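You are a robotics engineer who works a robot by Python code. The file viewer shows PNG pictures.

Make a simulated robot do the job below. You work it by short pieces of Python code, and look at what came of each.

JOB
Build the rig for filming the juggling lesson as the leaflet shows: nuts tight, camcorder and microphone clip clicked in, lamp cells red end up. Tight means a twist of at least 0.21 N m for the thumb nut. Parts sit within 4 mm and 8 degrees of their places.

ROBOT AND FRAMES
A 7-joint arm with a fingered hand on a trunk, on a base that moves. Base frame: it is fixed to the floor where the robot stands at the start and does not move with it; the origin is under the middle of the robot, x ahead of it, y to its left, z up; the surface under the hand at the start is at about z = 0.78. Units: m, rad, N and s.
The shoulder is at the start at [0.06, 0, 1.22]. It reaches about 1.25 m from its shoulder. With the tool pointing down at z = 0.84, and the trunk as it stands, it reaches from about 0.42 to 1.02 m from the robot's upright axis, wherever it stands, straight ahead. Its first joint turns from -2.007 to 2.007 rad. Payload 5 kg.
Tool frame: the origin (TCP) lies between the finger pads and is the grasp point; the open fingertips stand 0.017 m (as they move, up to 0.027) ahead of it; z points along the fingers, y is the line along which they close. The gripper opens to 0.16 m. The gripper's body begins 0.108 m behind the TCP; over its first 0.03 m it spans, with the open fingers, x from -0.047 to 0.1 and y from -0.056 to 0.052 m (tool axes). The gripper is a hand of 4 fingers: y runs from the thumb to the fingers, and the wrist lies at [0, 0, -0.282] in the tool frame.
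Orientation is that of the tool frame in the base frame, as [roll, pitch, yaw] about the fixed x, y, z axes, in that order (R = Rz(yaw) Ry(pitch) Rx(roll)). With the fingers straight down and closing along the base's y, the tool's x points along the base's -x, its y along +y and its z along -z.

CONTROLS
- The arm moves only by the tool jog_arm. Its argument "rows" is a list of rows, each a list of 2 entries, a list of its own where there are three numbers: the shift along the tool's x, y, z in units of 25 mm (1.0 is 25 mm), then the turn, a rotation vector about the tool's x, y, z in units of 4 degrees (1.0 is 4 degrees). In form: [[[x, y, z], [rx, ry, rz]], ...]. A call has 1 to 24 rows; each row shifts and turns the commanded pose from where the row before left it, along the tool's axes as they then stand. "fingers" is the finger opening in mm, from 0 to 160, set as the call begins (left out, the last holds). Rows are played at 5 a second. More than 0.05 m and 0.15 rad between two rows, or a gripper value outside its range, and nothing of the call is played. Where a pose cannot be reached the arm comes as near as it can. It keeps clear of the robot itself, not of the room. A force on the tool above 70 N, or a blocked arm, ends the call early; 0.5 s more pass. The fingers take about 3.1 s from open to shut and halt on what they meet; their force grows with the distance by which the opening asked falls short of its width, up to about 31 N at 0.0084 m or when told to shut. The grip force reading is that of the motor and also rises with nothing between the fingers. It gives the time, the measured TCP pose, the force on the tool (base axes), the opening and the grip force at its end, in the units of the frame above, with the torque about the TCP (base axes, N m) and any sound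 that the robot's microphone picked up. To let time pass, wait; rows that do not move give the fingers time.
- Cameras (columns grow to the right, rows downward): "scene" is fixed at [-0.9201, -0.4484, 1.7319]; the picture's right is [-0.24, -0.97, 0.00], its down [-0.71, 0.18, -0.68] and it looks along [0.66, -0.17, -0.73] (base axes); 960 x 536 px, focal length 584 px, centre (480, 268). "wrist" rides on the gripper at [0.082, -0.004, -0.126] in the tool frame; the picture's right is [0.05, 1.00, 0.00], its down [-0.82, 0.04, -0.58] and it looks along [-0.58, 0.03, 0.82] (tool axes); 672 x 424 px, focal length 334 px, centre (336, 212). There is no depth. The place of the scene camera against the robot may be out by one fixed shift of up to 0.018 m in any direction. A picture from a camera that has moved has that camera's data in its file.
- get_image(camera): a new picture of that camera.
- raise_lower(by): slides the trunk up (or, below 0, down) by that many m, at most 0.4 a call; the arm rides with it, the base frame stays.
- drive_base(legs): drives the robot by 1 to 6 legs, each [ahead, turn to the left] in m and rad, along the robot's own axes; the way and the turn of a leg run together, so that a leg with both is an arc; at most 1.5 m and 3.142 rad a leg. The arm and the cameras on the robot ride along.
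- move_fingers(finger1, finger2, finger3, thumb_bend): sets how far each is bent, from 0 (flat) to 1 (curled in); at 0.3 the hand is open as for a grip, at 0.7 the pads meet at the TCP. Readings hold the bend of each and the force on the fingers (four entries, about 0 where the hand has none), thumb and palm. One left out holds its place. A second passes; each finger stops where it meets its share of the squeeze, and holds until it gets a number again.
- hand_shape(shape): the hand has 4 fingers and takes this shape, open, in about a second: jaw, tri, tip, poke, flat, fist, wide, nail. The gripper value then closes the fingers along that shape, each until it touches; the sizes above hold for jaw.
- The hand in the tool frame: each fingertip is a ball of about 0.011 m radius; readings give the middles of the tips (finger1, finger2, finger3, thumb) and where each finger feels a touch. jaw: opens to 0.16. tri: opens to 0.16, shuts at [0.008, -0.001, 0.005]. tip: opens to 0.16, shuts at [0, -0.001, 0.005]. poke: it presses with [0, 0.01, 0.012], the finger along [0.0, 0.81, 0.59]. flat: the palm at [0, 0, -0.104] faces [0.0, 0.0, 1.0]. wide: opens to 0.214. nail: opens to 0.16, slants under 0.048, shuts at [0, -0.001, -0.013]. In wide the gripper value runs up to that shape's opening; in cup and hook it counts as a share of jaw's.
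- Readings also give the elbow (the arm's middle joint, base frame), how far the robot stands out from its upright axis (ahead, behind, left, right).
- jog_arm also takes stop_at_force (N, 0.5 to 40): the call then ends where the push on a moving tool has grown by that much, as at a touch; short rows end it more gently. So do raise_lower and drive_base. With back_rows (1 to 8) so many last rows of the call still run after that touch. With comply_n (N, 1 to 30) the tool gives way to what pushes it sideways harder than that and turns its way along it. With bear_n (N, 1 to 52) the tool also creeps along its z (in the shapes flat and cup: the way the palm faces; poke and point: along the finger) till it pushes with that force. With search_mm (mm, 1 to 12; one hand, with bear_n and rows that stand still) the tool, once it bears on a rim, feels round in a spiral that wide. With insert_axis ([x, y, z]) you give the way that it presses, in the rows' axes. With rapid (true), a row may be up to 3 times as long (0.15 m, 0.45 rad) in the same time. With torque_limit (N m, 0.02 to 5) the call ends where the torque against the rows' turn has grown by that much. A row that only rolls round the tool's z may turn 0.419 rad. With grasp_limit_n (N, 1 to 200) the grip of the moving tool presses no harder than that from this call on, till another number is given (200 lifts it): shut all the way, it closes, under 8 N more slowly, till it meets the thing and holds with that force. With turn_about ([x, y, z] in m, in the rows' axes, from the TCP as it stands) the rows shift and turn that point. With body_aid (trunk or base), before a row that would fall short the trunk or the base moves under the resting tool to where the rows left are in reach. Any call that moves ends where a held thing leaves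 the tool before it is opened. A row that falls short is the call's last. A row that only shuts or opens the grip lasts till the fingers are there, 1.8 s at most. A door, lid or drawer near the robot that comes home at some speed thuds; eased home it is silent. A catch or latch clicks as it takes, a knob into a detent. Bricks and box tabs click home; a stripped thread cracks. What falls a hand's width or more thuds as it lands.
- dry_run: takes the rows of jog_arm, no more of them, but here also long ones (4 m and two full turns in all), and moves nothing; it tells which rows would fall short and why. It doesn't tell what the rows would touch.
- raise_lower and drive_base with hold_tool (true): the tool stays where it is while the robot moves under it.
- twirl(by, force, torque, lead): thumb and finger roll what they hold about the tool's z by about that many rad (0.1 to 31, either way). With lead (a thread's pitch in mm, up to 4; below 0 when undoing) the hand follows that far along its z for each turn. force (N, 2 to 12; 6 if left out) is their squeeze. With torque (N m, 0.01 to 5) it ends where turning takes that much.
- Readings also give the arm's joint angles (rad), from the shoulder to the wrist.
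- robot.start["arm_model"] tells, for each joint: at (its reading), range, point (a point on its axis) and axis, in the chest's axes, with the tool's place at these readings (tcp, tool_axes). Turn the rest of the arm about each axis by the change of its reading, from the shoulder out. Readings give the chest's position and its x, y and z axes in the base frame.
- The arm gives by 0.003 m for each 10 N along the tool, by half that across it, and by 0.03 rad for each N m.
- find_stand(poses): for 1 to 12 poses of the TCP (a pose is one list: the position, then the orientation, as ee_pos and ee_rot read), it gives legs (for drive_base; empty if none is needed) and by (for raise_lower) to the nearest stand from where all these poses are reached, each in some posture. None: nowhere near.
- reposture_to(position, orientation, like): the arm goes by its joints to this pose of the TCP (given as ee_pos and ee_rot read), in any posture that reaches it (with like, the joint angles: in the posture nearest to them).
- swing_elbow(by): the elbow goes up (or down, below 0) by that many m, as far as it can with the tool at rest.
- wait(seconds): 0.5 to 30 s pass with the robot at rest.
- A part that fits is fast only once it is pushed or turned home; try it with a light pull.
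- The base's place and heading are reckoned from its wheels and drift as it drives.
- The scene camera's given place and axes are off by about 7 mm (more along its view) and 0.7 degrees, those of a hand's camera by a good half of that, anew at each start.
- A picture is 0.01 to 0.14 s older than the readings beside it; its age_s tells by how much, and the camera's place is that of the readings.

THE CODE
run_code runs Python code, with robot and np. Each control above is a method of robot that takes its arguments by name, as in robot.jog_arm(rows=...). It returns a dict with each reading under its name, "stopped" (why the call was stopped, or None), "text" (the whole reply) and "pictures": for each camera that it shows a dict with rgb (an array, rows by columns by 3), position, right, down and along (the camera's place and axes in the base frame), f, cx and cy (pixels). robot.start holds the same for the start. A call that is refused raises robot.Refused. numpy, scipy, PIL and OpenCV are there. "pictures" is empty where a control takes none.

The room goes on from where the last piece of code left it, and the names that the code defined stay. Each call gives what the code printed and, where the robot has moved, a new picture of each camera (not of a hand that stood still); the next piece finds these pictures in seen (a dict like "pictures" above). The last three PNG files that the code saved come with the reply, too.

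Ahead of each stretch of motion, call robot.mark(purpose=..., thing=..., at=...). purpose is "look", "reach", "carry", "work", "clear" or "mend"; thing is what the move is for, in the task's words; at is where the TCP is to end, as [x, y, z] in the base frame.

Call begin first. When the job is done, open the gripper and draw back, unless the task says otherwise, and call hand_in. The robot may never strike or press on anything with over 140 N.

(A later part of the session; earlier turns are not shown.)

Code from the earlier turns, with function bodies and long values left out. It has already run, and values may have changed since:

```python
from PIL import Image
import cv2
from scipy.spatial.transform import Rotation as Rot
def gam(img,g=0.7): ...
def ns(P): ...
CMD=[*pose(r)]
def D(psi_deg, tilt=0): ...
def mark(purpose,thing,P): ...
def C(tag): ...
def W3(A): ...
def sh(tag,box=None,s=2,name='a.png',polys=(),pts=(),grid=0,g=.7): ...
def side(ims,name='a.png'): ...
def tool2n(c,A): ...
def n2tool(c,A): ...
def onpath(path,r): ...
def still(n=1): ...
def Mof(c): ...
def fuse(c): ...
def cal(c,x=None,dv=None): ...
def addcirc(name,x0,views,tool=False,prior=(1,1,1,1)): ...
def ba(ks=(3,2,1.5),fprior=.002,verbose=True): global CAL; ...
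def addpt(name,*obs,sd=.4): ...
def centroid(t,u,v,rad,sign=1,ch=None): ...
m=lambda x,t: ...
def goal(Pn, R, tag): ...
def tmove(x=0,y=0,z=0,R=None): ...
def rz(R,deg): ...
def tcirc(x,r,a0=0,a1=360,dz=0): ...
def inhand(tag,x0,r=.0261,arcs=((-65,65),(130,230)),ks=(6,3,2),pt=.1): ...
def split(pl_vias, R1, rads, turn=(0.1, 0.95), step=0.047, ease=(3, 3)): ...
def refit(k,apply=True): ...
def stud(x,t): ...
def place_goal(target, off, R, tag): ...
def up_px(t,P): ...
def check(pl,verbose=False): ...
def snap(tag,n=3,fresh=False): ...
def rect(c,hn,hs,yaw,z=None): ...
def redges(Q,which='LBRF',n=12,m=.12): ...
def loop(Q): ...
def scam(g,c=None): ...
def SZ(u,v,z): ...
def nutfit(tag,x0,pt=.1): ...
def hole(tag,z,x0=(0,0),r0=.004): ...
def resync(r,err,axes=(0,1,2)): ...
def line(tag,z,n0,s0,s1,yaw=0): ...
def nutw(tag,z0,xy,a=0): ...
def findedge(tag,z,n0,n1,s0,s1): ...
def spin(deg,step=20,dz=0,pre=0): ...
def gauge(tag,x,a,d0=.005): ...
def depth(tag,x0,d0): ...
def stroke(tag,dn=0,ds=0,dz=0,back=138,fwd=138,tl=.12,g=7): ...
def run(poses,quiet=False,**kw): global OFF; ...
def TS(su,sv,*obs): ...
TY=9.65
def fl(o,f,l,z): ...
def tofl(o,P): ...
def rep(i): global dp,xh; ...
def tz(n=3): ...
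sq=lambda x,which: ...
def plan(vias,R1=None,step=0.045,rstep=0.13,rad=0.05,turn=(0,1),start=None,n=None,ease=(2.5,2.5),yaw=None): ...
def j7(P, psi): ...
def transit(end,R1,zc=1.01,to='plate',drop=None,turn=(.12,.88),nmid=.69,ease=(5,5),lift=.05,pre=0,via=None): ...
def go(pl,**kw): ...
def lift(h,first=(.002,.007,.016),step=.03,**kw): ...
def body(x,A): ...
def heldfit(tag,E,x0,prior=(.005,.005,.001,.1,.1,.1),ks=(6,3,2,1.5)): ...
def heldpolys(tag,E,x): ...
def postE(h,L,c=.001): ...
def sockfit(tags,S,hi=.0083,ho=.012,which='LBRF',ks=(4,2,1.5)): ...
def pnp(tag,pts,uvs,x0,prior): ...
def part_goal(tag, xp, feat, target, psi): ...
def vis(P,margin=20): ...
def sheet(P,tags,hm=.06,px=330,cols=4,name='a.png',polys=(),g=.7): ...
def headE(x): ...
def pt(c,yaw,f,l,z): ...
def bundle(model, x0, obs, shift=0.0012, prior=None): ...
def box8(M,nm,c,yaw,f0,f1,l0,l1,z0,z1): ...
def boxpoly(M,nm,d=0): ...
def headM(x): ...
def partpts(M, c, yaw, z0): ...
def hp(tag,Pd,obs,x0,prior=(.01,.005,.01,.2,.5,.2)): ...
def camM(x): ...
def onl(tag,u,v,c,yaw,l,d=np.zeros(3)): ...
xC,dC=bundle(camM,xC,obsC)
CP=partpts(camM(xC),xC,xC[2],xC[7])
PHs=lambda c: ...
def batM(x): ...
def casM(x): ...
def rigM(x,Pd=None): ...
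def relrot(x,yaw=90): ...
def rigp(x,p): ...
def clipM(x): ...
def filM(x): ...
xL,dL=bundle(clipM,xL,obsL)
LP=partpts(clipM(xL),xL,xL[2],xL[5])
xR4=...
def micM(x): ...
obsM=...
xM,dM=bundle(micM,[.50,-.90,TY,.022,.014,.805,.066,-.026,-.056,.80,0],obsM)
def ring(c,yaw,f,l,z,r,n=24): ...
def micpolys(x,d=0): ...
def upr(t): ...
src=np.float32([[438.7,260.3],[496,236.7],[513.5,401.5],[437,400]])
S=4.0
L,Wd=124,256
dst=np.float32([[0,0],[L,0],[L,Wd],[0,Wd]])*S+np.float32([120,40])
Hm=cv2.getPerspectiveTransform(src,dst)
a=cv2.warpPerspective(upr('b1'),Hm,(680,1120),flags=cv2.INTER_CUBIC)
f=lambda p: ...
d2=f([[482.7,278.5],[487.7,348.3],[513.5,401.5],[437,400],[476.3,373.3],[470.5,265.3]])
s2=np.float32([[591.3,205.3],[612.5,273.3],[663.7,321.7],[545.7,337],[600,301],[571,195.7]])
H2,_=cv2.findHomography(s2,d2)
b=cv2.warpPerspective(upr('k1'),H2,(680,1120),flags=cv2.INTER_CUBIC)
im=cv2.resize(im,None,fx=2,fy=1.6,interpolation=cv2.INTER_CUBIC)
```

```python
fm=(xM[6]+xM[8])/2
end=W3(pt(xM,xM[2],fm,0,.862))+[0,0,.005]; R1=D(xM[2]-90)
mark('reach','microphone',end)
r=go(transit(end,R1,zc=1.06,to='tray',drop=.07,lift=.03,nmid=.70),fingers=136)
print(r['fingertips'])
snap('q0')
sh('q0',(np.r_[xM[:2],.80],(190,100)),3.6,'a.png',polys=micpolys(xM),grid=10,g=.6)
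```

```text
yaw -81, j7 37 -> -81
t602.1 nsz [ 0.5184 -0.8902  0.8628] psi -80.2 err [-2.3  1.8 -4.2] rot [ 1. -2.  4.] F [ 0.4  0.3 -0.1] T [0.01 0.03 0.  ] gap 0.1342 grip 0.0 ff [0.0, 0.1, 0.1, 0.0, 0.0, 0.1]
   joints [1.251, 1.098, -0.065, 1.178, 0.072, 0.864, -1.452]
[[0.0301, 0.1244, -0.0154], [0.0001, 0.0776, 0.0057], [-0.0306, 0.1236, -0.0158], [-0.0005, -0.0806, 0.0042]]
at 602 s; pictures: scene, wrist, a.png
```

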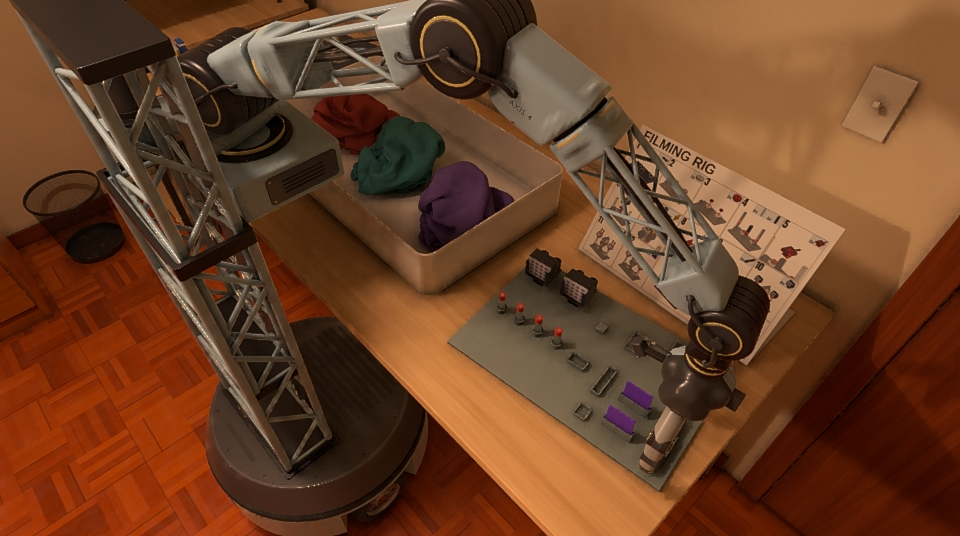

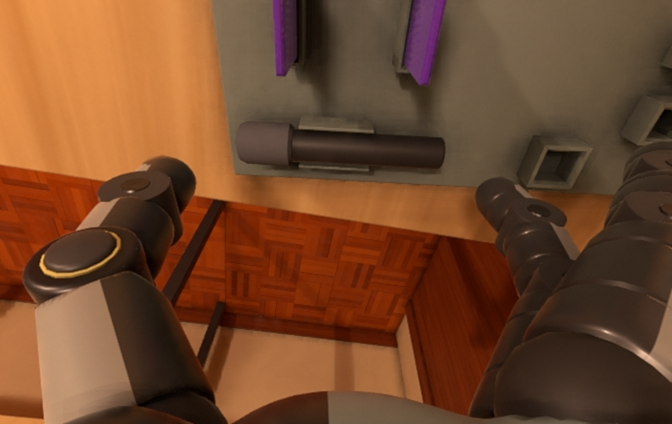

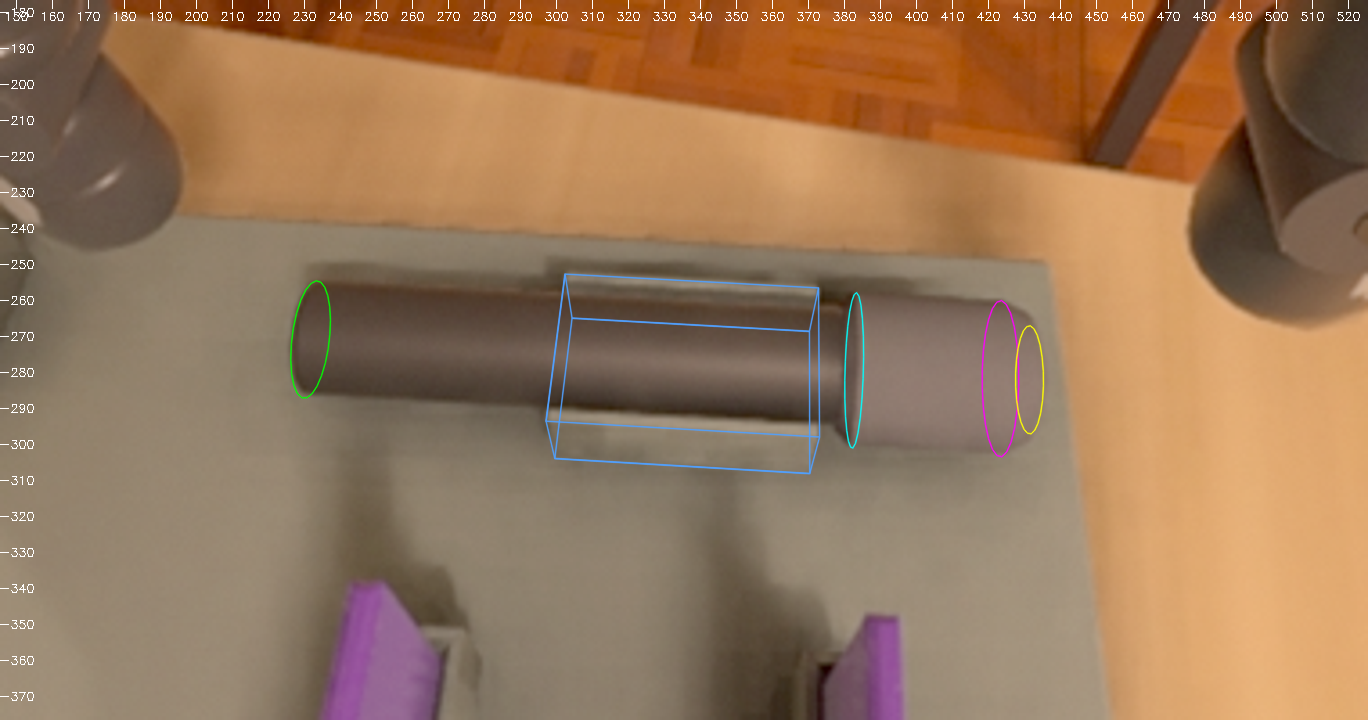

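```python
Rg0=D(xM[2]-90)@Rot.from_rotvec([-.011,0,0]).as_matrix()
Pg,Rg=place_goal(pt(xM,xM[2],fm,-.0003,.8038),[-.0002,-.0005,.005],Rg0,'q0')
mark('reach','microphone',Pg)
r=run([(Pg+[0,0,d],Rg) for d in (.048,.036,.022,.012)])
r=run([(Pg+[0,0,d],Rg) for d in (.007,.003,0)],stop_at_force=2.5)
snap('q1')
sh('q1',(150,170,530,310),3.6,'a.png',polys=micpolys(xM),grid=10,g=.6)
k=C('q1'); M=micM(xM); print(n2tool(k,M['tail']),n2tool(k,M['nose']),r['fingertips'])
```

```text
t603.4 nsz [ 0.5225 -0.8941  0.8222] psi -80.2 err [-1.3 -1.  -3.3] rot [2. 1. 7.] F [-0.4 -0.9  0. ] T [-0.01 -0.02 -0.04] gap 0.1342 grip 0.0 ff [0.0, 0.0, 0.0, 0.1, 0.0, 0.0]
t604.4 nsz [ 0.523  -0.894   0.8101] psi -80.1 err [-0.8 -0.9 -3.4] rot [2. 1. 5.] F [0.4 0.1 0.8] T [-0.02  0.03 -0.03] gap 0.1342 grip 0.1 ff [0.0, 0.1, 0.0, 0.1, 0.1, 0.1]
[0.0019 0.0602 0.0103] [ 0.0016 -0.0629  0.0091] [[0.0301, 0.1244, -0.0154], [0.0001, 0.0776, 0.0057], [-0.0306, 0.1236, -0.0158], [-0.0005, -0.0806, 0.0042]]
at 604 s; pictures: scene, wrist, a.png
```

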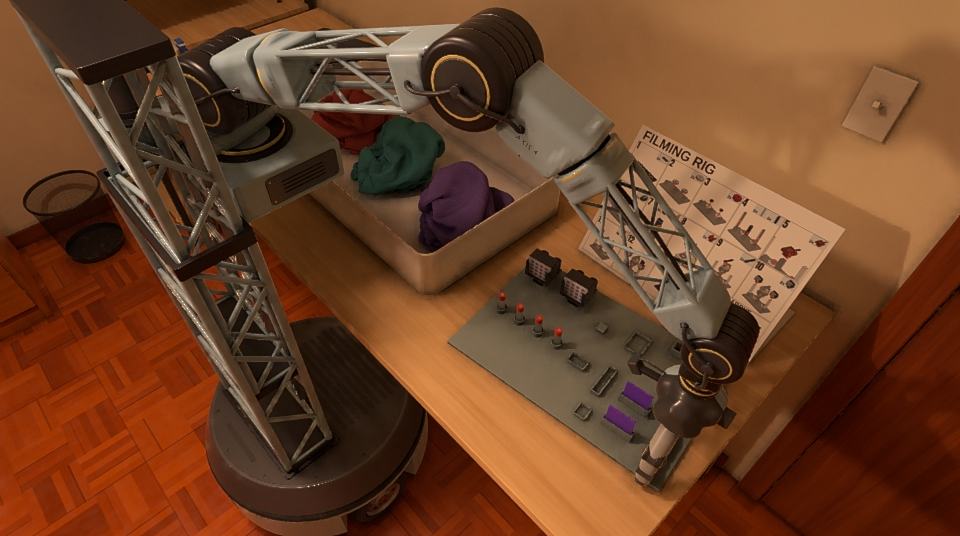

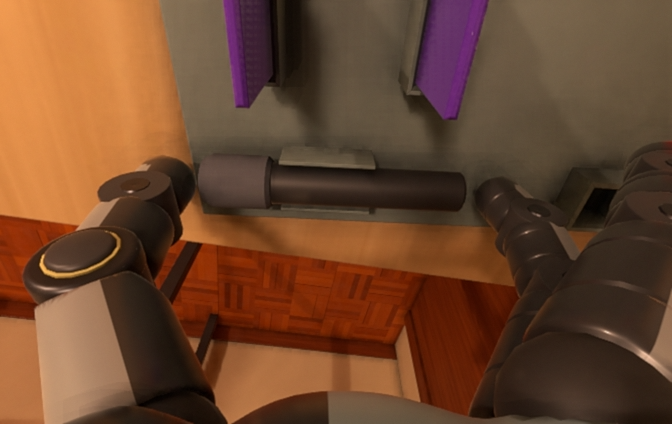

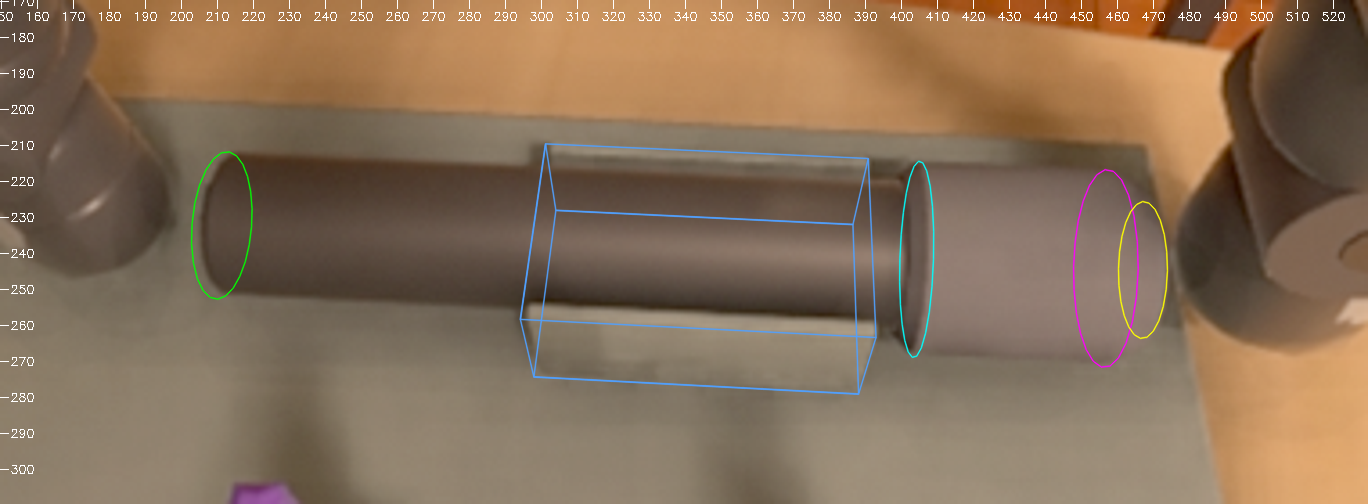

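```python
mark('carry','microphone',CMD[0]+[0,0,.06])
Pq=tmove(.0013,-.001,.001)
r=run([(Pq,CMD[1])]*5,fingers=0,grasp_limit_n=14)
if r['finger forces'][1]<7: r=run(still(2))
assert r['finger_gap']>.11
r=lift(.06)
snap('q2')
sh('q2',(170,190,500,290),4.2,'a.png',grid=10,g=.6)
```

```text
t605.8 nsz [ 0.5212 -0.8915  0.8101] psi -80.1 err [-1.3  0.5 -2.4] rot [4. 1. 5.] F [-0.8 -0.2  0.4] T [ 0.04  0.03 -0.02] gap 0.1211 grip 13.6 ff [0.0, 12.1, 0.1, 0.1, 12.2, 0.1]
   > mean force: [0.11, -0.04, 0.77]
   > touch: [-, [-0.0004, 0.0626, 0.0071], -, [-0.0003, -0.0642, 0.0022]]
t607.3 nsz [ 0.522  -0.891   0.8693] psi -80.1 err [-0.6  1.  -3.2] rot [2. 1. 5.] F [ 0.3  0.8 -1. ] T [ 0.02  0.01 -0.02] gap 0.1276 grip 14.5 ff [0.0, 12.0, 0.1, 0.0, 12.1, 0.1]
   > touch: [-, [0.0001, 0.0613, 0.0073], -, [0.0004, -0.0636, 0.0049]]
at 607 s; pictures: scene, wrist, a.png
```

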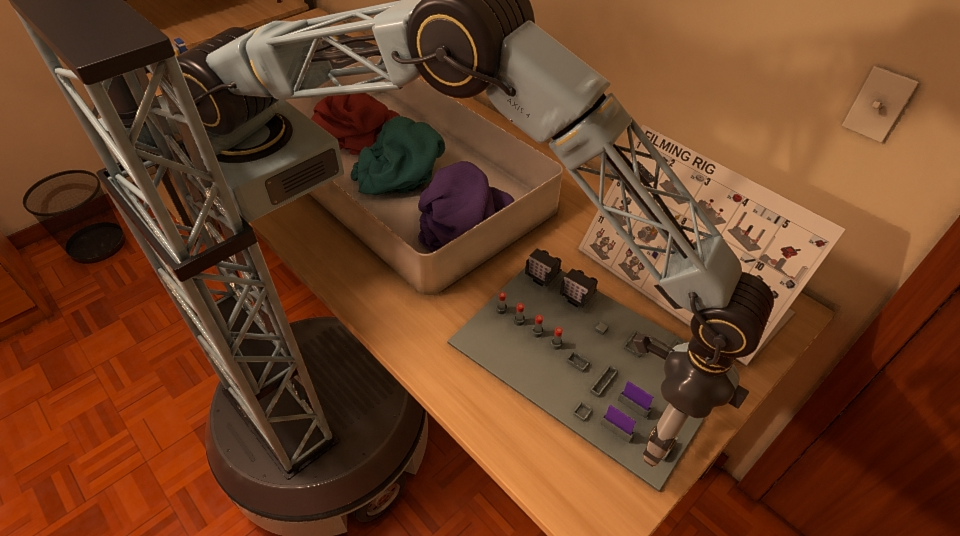

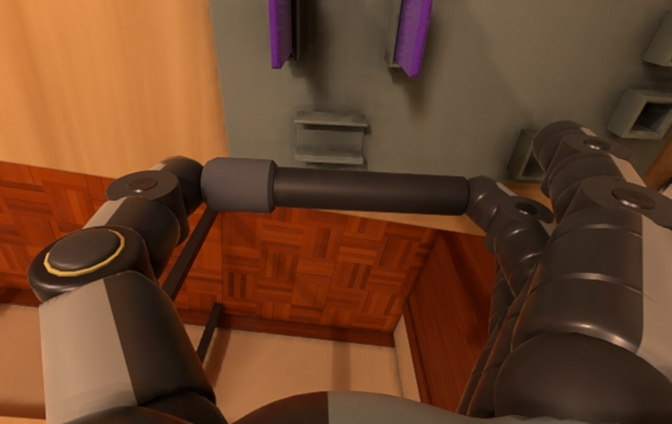

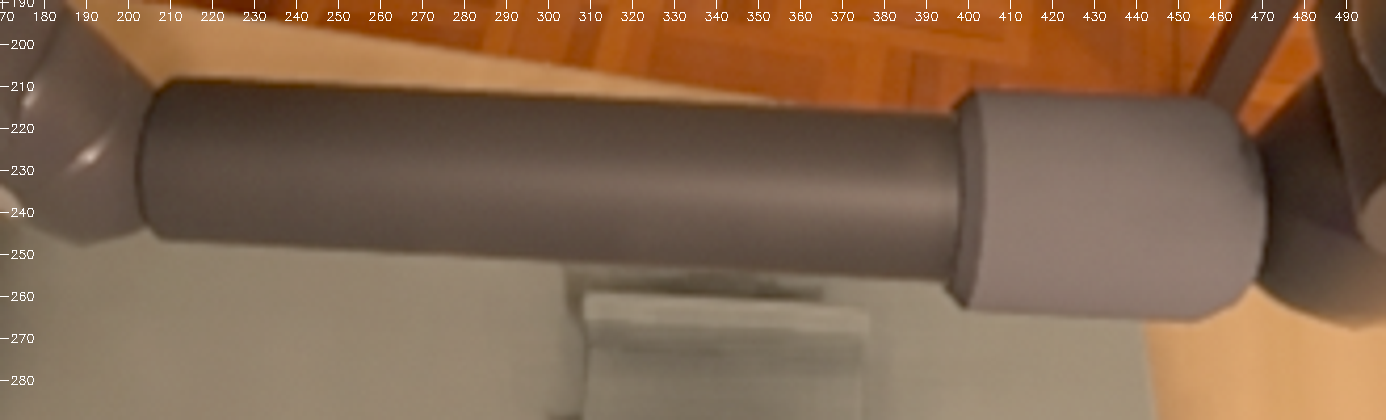

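```python
MP={'tail':np.array([0,xM[6]-fm,0]),'neck':np.array([0,xM[7]-fm,0]),'nose':np.array([0,xM[8]-fm,0])}
xq2=hp('q2',MP,[('tail',208,227.3),('neck',402,236.5),('nose',463.5,239.5)],[0,0,.009,.01,0,0],(.01,.01,.001,.02,.0001,.05))
def mring(k,xp): return [tool2n(k,body(xp,[[r*np.cos(a),f,r*np.sin(a)] for a in np.linspace(0,2*np.pi,25)])) for f,r in ((MP['tail'][1],.0095),(MP['neck'][1],.0127),(MP['nose'][1]+.005,.0127),(MP['nose'][1],.009))]
ax=rigp(xR4,[0,xC[3]+.0027,-(xL[6]+.003-.7868+.0097)]); print(ax)
Pg,Rg=part_goal('q2',xq2,[0,0,0],ax+[0,-.012,.034],1.2-90)
print(ns(Pg))
mark('carry','microphone',Pg)
r=go(transit(Pg,Rg,zc=1.065,to='plate',drop=.02,lift=.01,nmid=.71))
snap('q3')
k=C('q3'); M=rigM(xR4)
CLP={n:p+[0,xC[3],-(xL[5]-.7868)] for n,p in LP.items()}; CLP.update({n:p for n,p in CP.items() if n[0]!='t'})
M=rigM(xR4,CLP)
sh('q3',(180,195,490,360),4.4,'a.png',polys=mring(k,xq2)+boxpoly(M,'t'),grid=10,g=.6)
```

```text
pnp [ 0.0001 -0.0003  0.0082 -0.0125  0.     -0.0164] [-0.2 -0.1  0.4 -0.  -0.2  0. ]
[0.286  0.6274 1.0015]
[0.2872 0.6148 1.0469]
yaw -10, j7 -83 -> 86
t613.8 nsz [0.2869 0.614  1.0401] psi -89.6 err [-0.2 -0.8 -6.8] rot [ 2. -4.  3.] F [ 0.2 -0.8  0.1] T [ 0.01 -0.03  0.01] gap 0.1273 grip 14.3 ff [0.0, 11.6, 0.0, 0.1, 11.6, 0.0]
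   > touch: [-, [-0.0006, 0.0621, 0.0066], -, [-0.0004, -0.0636, 0.0057]]
   joints [-1.26, 0.66, 0.281, 1.649, -0.208, 0.864, 1.662]
at 614 s; pictures: scene, wrist, a.png
```

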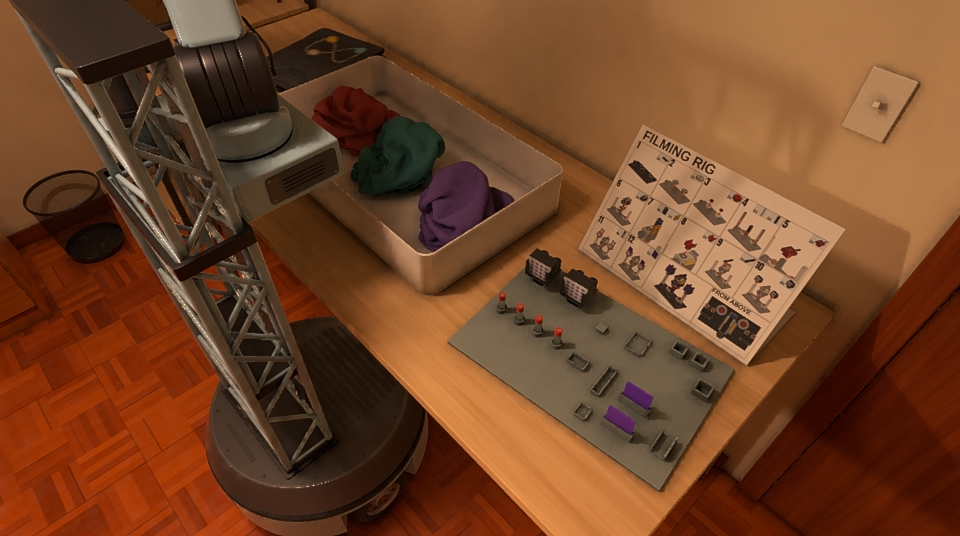

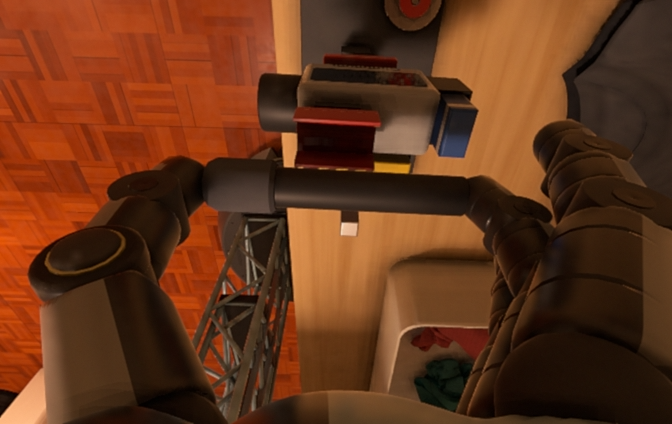

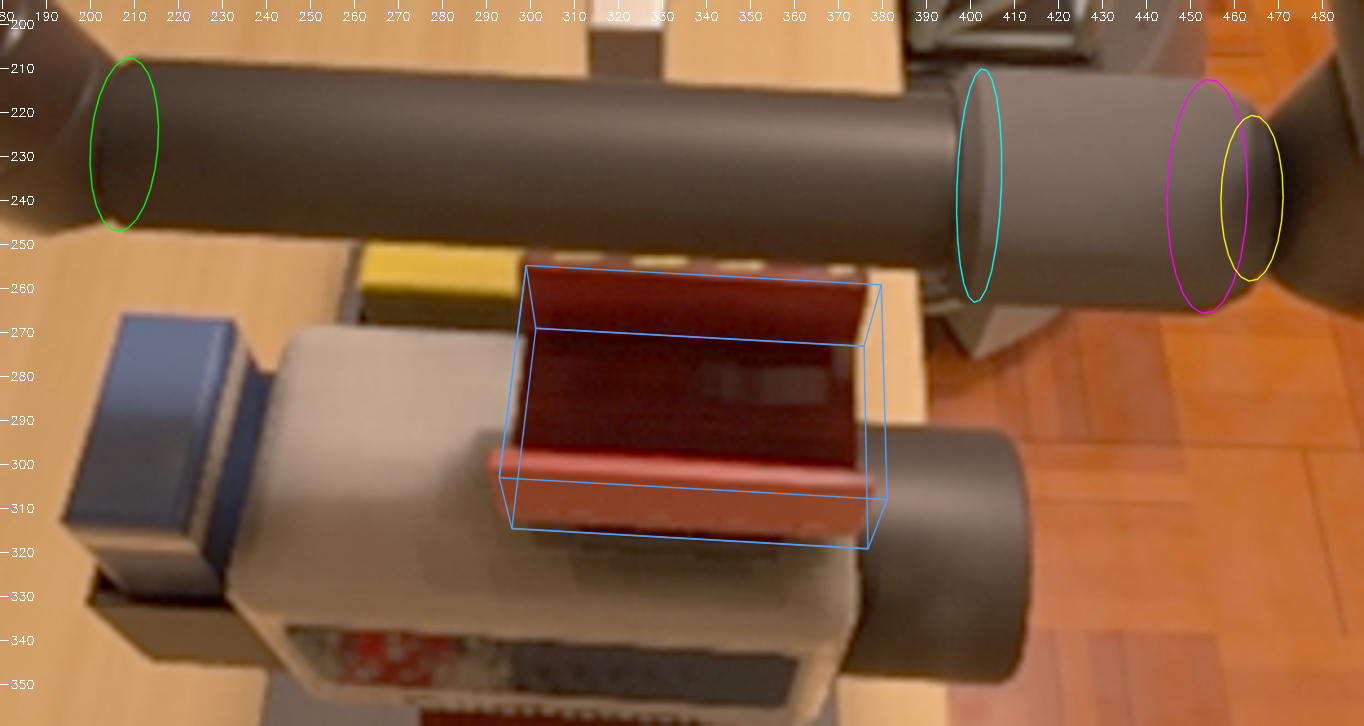

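```python
xR5,_=bundle(lambda x:rigM(x,CLP),xR4,[('q3',)+o for o in [('tBR1',297,251),('tFR1',377,255.5),('tBL1',290,300),('tFL1',378.3,305),('tBL0',293,311.5),('tFL0',374.5,316.5),('bBL1',199.3,331),('bBL0',214.5,344.7)]],shift=1e-4,prior=[1,1,.0007,1,.02,.02])
xq3=hp('q3',MP,[('tail',208,227),('neck',401.5,236),('nose',463,238.7)],xq2,(.01,.01,.001,.02,.0001,.05))
axp=[0,xC[3]+.0025,-(xL[6]+.003-.7868+.0097)]; ax=rigp(xR5,axp); print(ax)
Pg,Rg=part_goal('q3',xq3,[0,0,0],ax+[0,0,.018],xR5[3]-90)
print(ns(Pg)-ns(CMD[0]),Rot.from_matrix(CMD[1].T@Rg).as_rotvec())
r=run(plan([Pg+W3([0,0,.006]),Pg],Rg,step=.008,rad=.005))
snap('q4'); k=C('q4'); M=rigM(xR5,CLP); print(tool2n(k,body(xq3,[0,0,0])))
sh('q4',(180,195,490,340),4.4,'a.png',polys=mring(k,xq3)+boxpoly(M,'t'),grid=10,g=.6)
```

```text
x [0.3028 0.6264 0.9721 0.7898 0.0069 0.0027] 
sd [0.0002 0.0002 0.0005 0.2319 0.0037 0.0058] 
shifts {'q3': [0.0, -0.0, 0.0]} rms px 0.35
pnp [-0.0003 -0.0003  0.0083 -0.0178  0.     -0.0213] [-0.  -0.   0.1  0.1 -0.1 -0.1]
[0.2873 0.6261 1.0024]
[ 0.0012  0.0121 -0.0112] [0.0062 0.0038 0.0147]
t615.0 nsz [0.2909 0.6266 1.0283] psi -90.7 err [ 2.6 -0.3 -7.4] rot [ 3. -2.  7.] F [-0.8  0.2 -0.7] T [-0.01 -0.    0.  ] gap 0.1273 grip 13.7 ff [0.1, 11.6, 0.0, 0.0, 11.5, 0.0]
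   > touch: [-, [0.0003, 0.0623, 0.0073], -, [-0.0005, -0.0641, 0.0043]]
[0.2904 0.6261 1.0204]
at 615 s; pictures: scene, wrist, a.png
```

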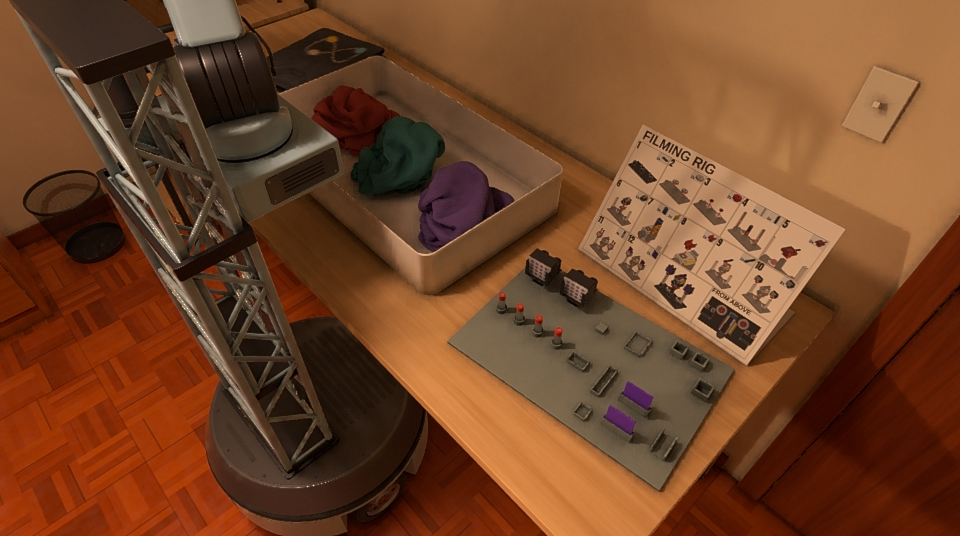

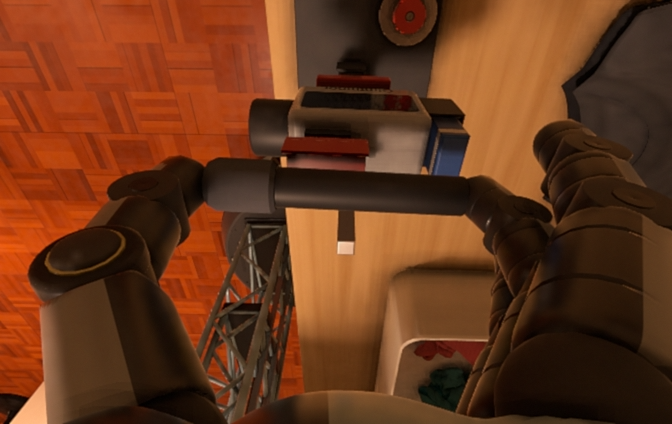

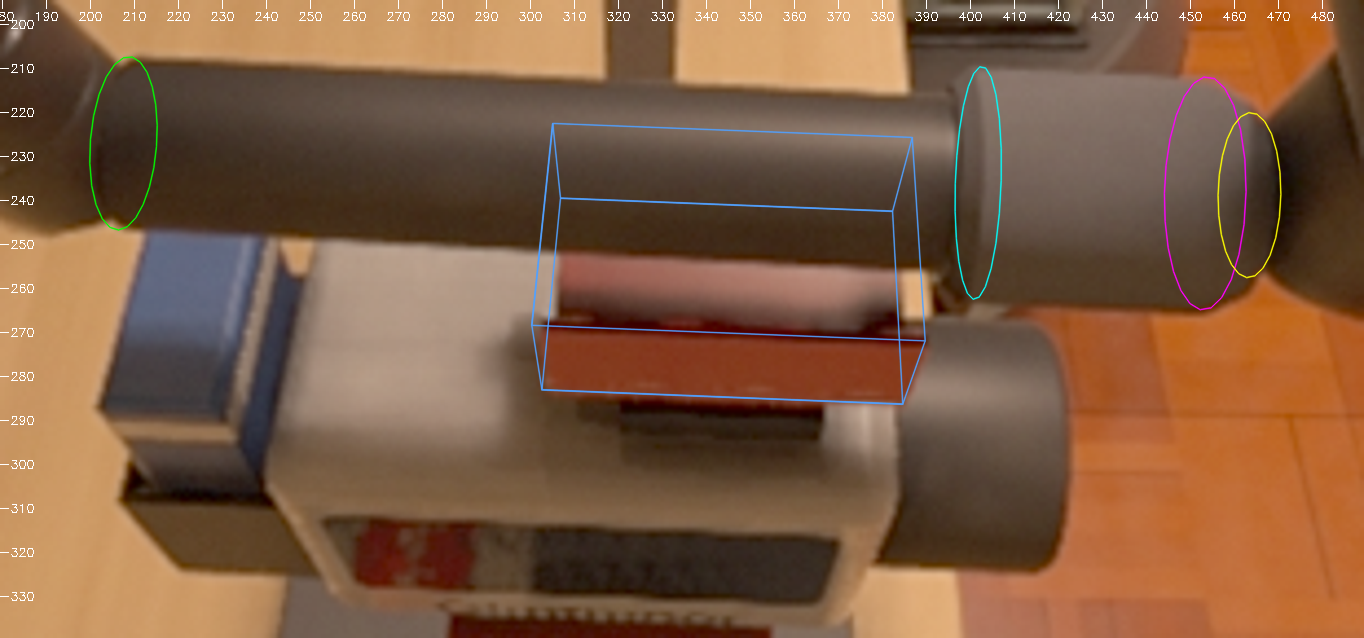

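```python
P0=CMD[0]+W3([-.003,.0004,0]); R=CMD[1]
mark('carry','microphone',P0+[0,0,-.018])
r=run([(P0+[0,0,-d],R) for d in (.001,.004,.008,.012,.015,.018,.021)],stop_at_force=2.5)
snap('q5'); k=C('q5'); print(tool2n(k,body(xq3,[0,0,0])))
sh('q5',(180,195,490,320),4.4,'a.png',polys=mring(k,xq3)+boxpoly(M,'t'),grid=10,g=.6)
```

```text
t617.0 nsz [0.2869 0.628  1.0124] psi -90.6 err [ 1.5  0.7 -7.4] rot [ 3. -2.  5.] F [0.1 0.3 1. ] T [-0.02 -0.06  0.02] gap 0.1272 grip 14.6 ff [0.0, 12.0, 0.0, 0.0, 12.1, 0.0]
   > touch: [-, [0.0012, 0.062, 0.0071], -, [-0.0008, -0.0642, 0.0052]]
   > stopped in row 7: the force on the tool changed by as much as was asked; the commanded pose now lies on the row's line, as far along as the tool got
[0.2866 0.6272 1.0047]
at 617 s; pictures: scene, wrist, a.png
```

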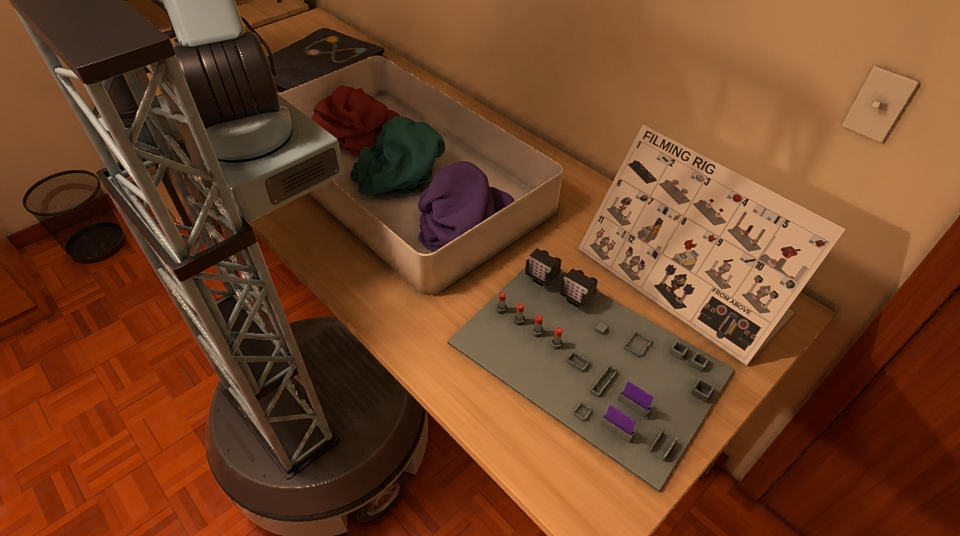

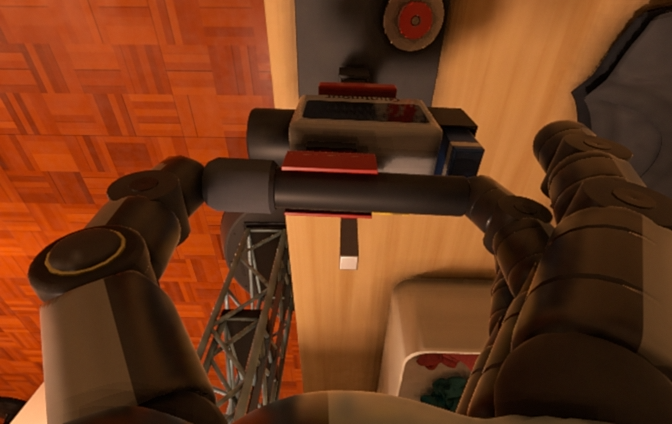

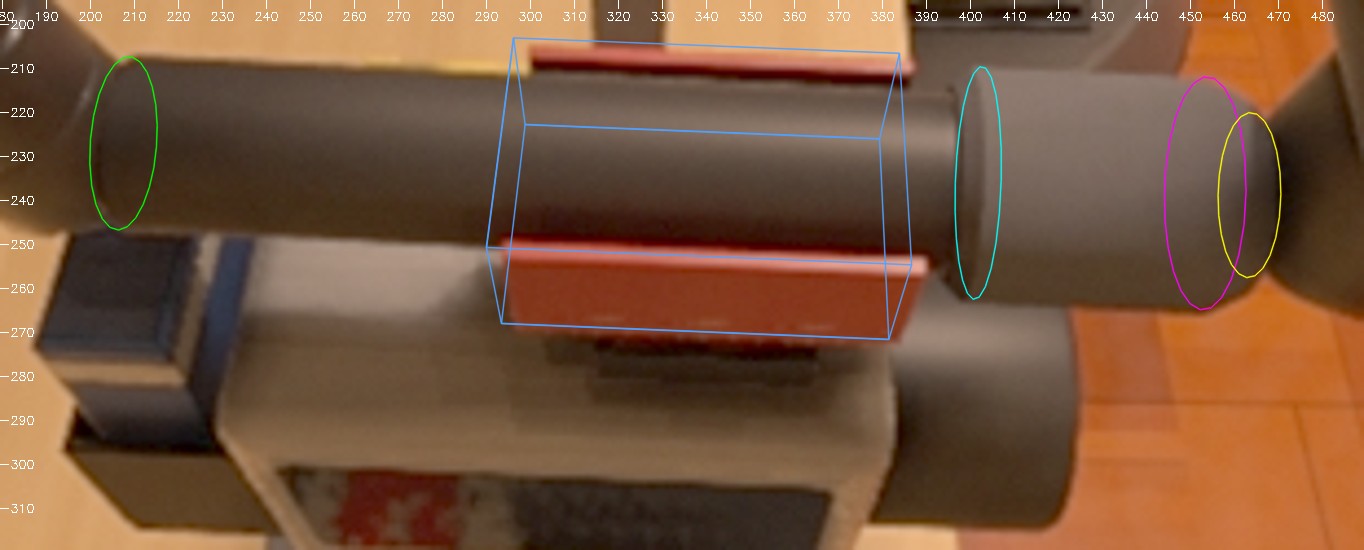

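```python
mark('clear','microphone',CMD[0]+[0,0,.04])
r=run(still(1),fingers=140)
snap('q6'); k=C('q6')
sh('q6',(180,195,490,320),4.4,'a.png',polys=mring(k,xq3)+boxpoly(M,'t'),grid=10,g=.6)
LA=np.array([.645,-.53,.825])
print([v[0] for v in vis(LA,10)])
sheet([.65,-.57,.825],['t0','t1','t2','h0','h1','h3','e0','e2','a0','b2','n0','n4'],hm=.07,px=400,name='b.png',g=.55)
```

```text
t618.5 nsz [0.2868 0.628  1.012 ] psi -90.7 err [ 1.4  0.7 -7.8] rot [ 3. -2.  7.] F [-0.1  0.3  0.4] T [ 0.   -0.01  0.03] gap 0.1421 grip 0.2 ff [0.1, 0.0, 0.1, 0.1, 0.1, 0.1]
   > mean force: [0.08, 0.2, 0.48]
['t0', 't1', 't2', 'p0', 't5', 'n0', 'n1', 'n2', 'n3', 'n4', 'm10', 'a0', 'a1', 'a2', 'a3', 'b0', 'b1', 'b2', 'k0', 'k2', 'h4', 'h5', 'h6', 'h7', 'c0', 'c3', 'e0', 'e1', 'e2', 'l0', 'l1', 'l2']
at 618 s; pictures: scene, wrist, a.png, b.png
```

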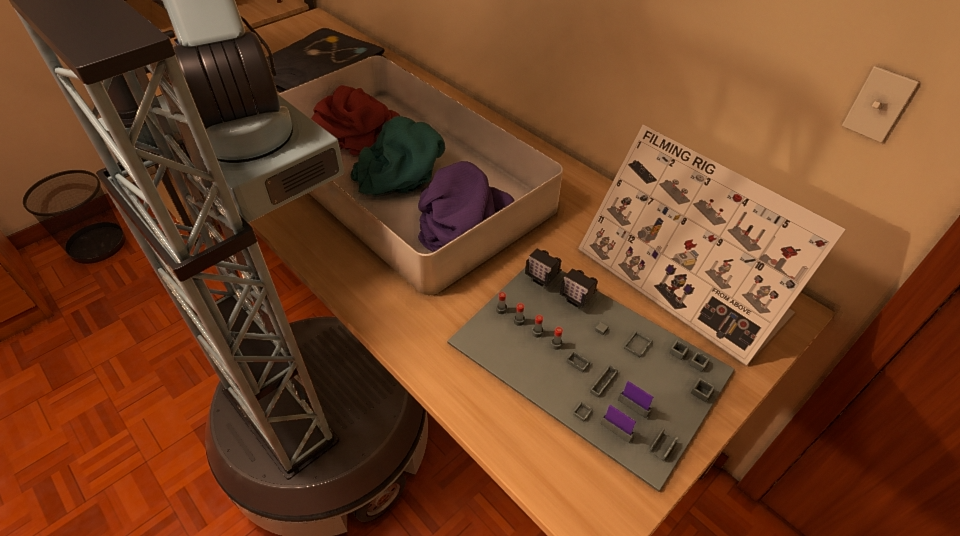

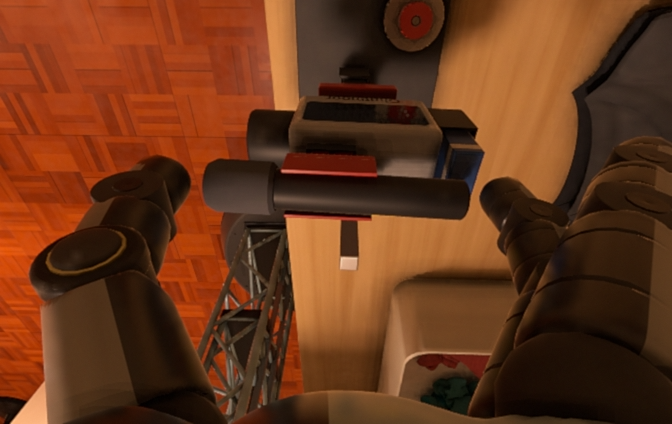

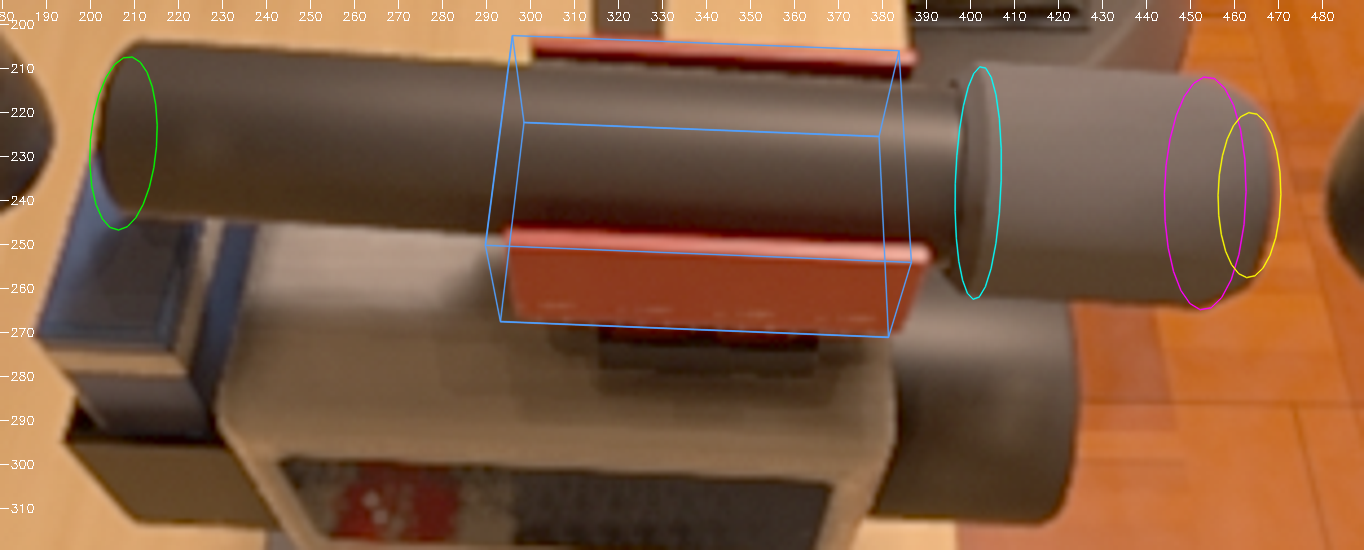

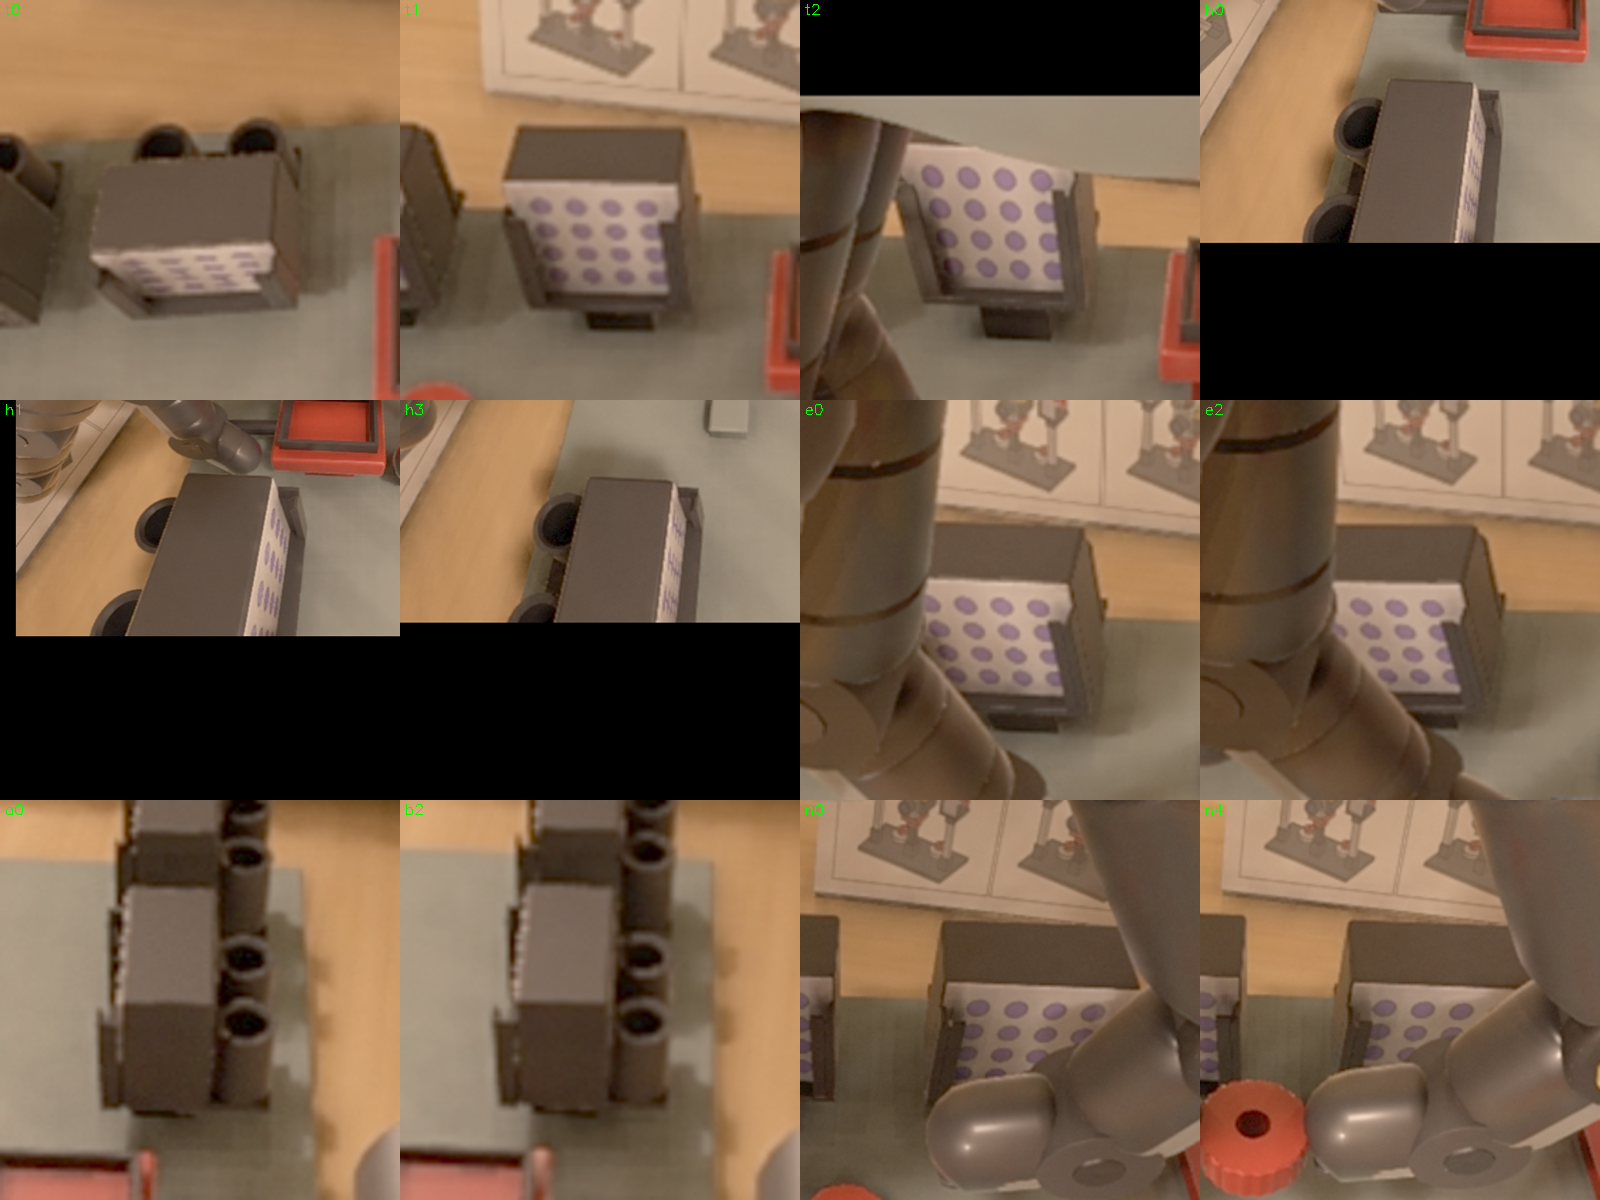

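```python
sh('t1',(135,95,285,185),9,'a.png',grid=10,g=.5)
sh('t0',(105,270,265,350),8.5,'b.png',grid=10,g=.5)
side([sh('a0',(np.array([.648,-.56,.825]),(36,62)),8,None,grid=10,g=.45),sh('h0',(175,290,325,424),5.2,None,grid=10,g=.45)],'c.png')
```

```text
at 618 s; pictures: a.png, b.png, c.png
```

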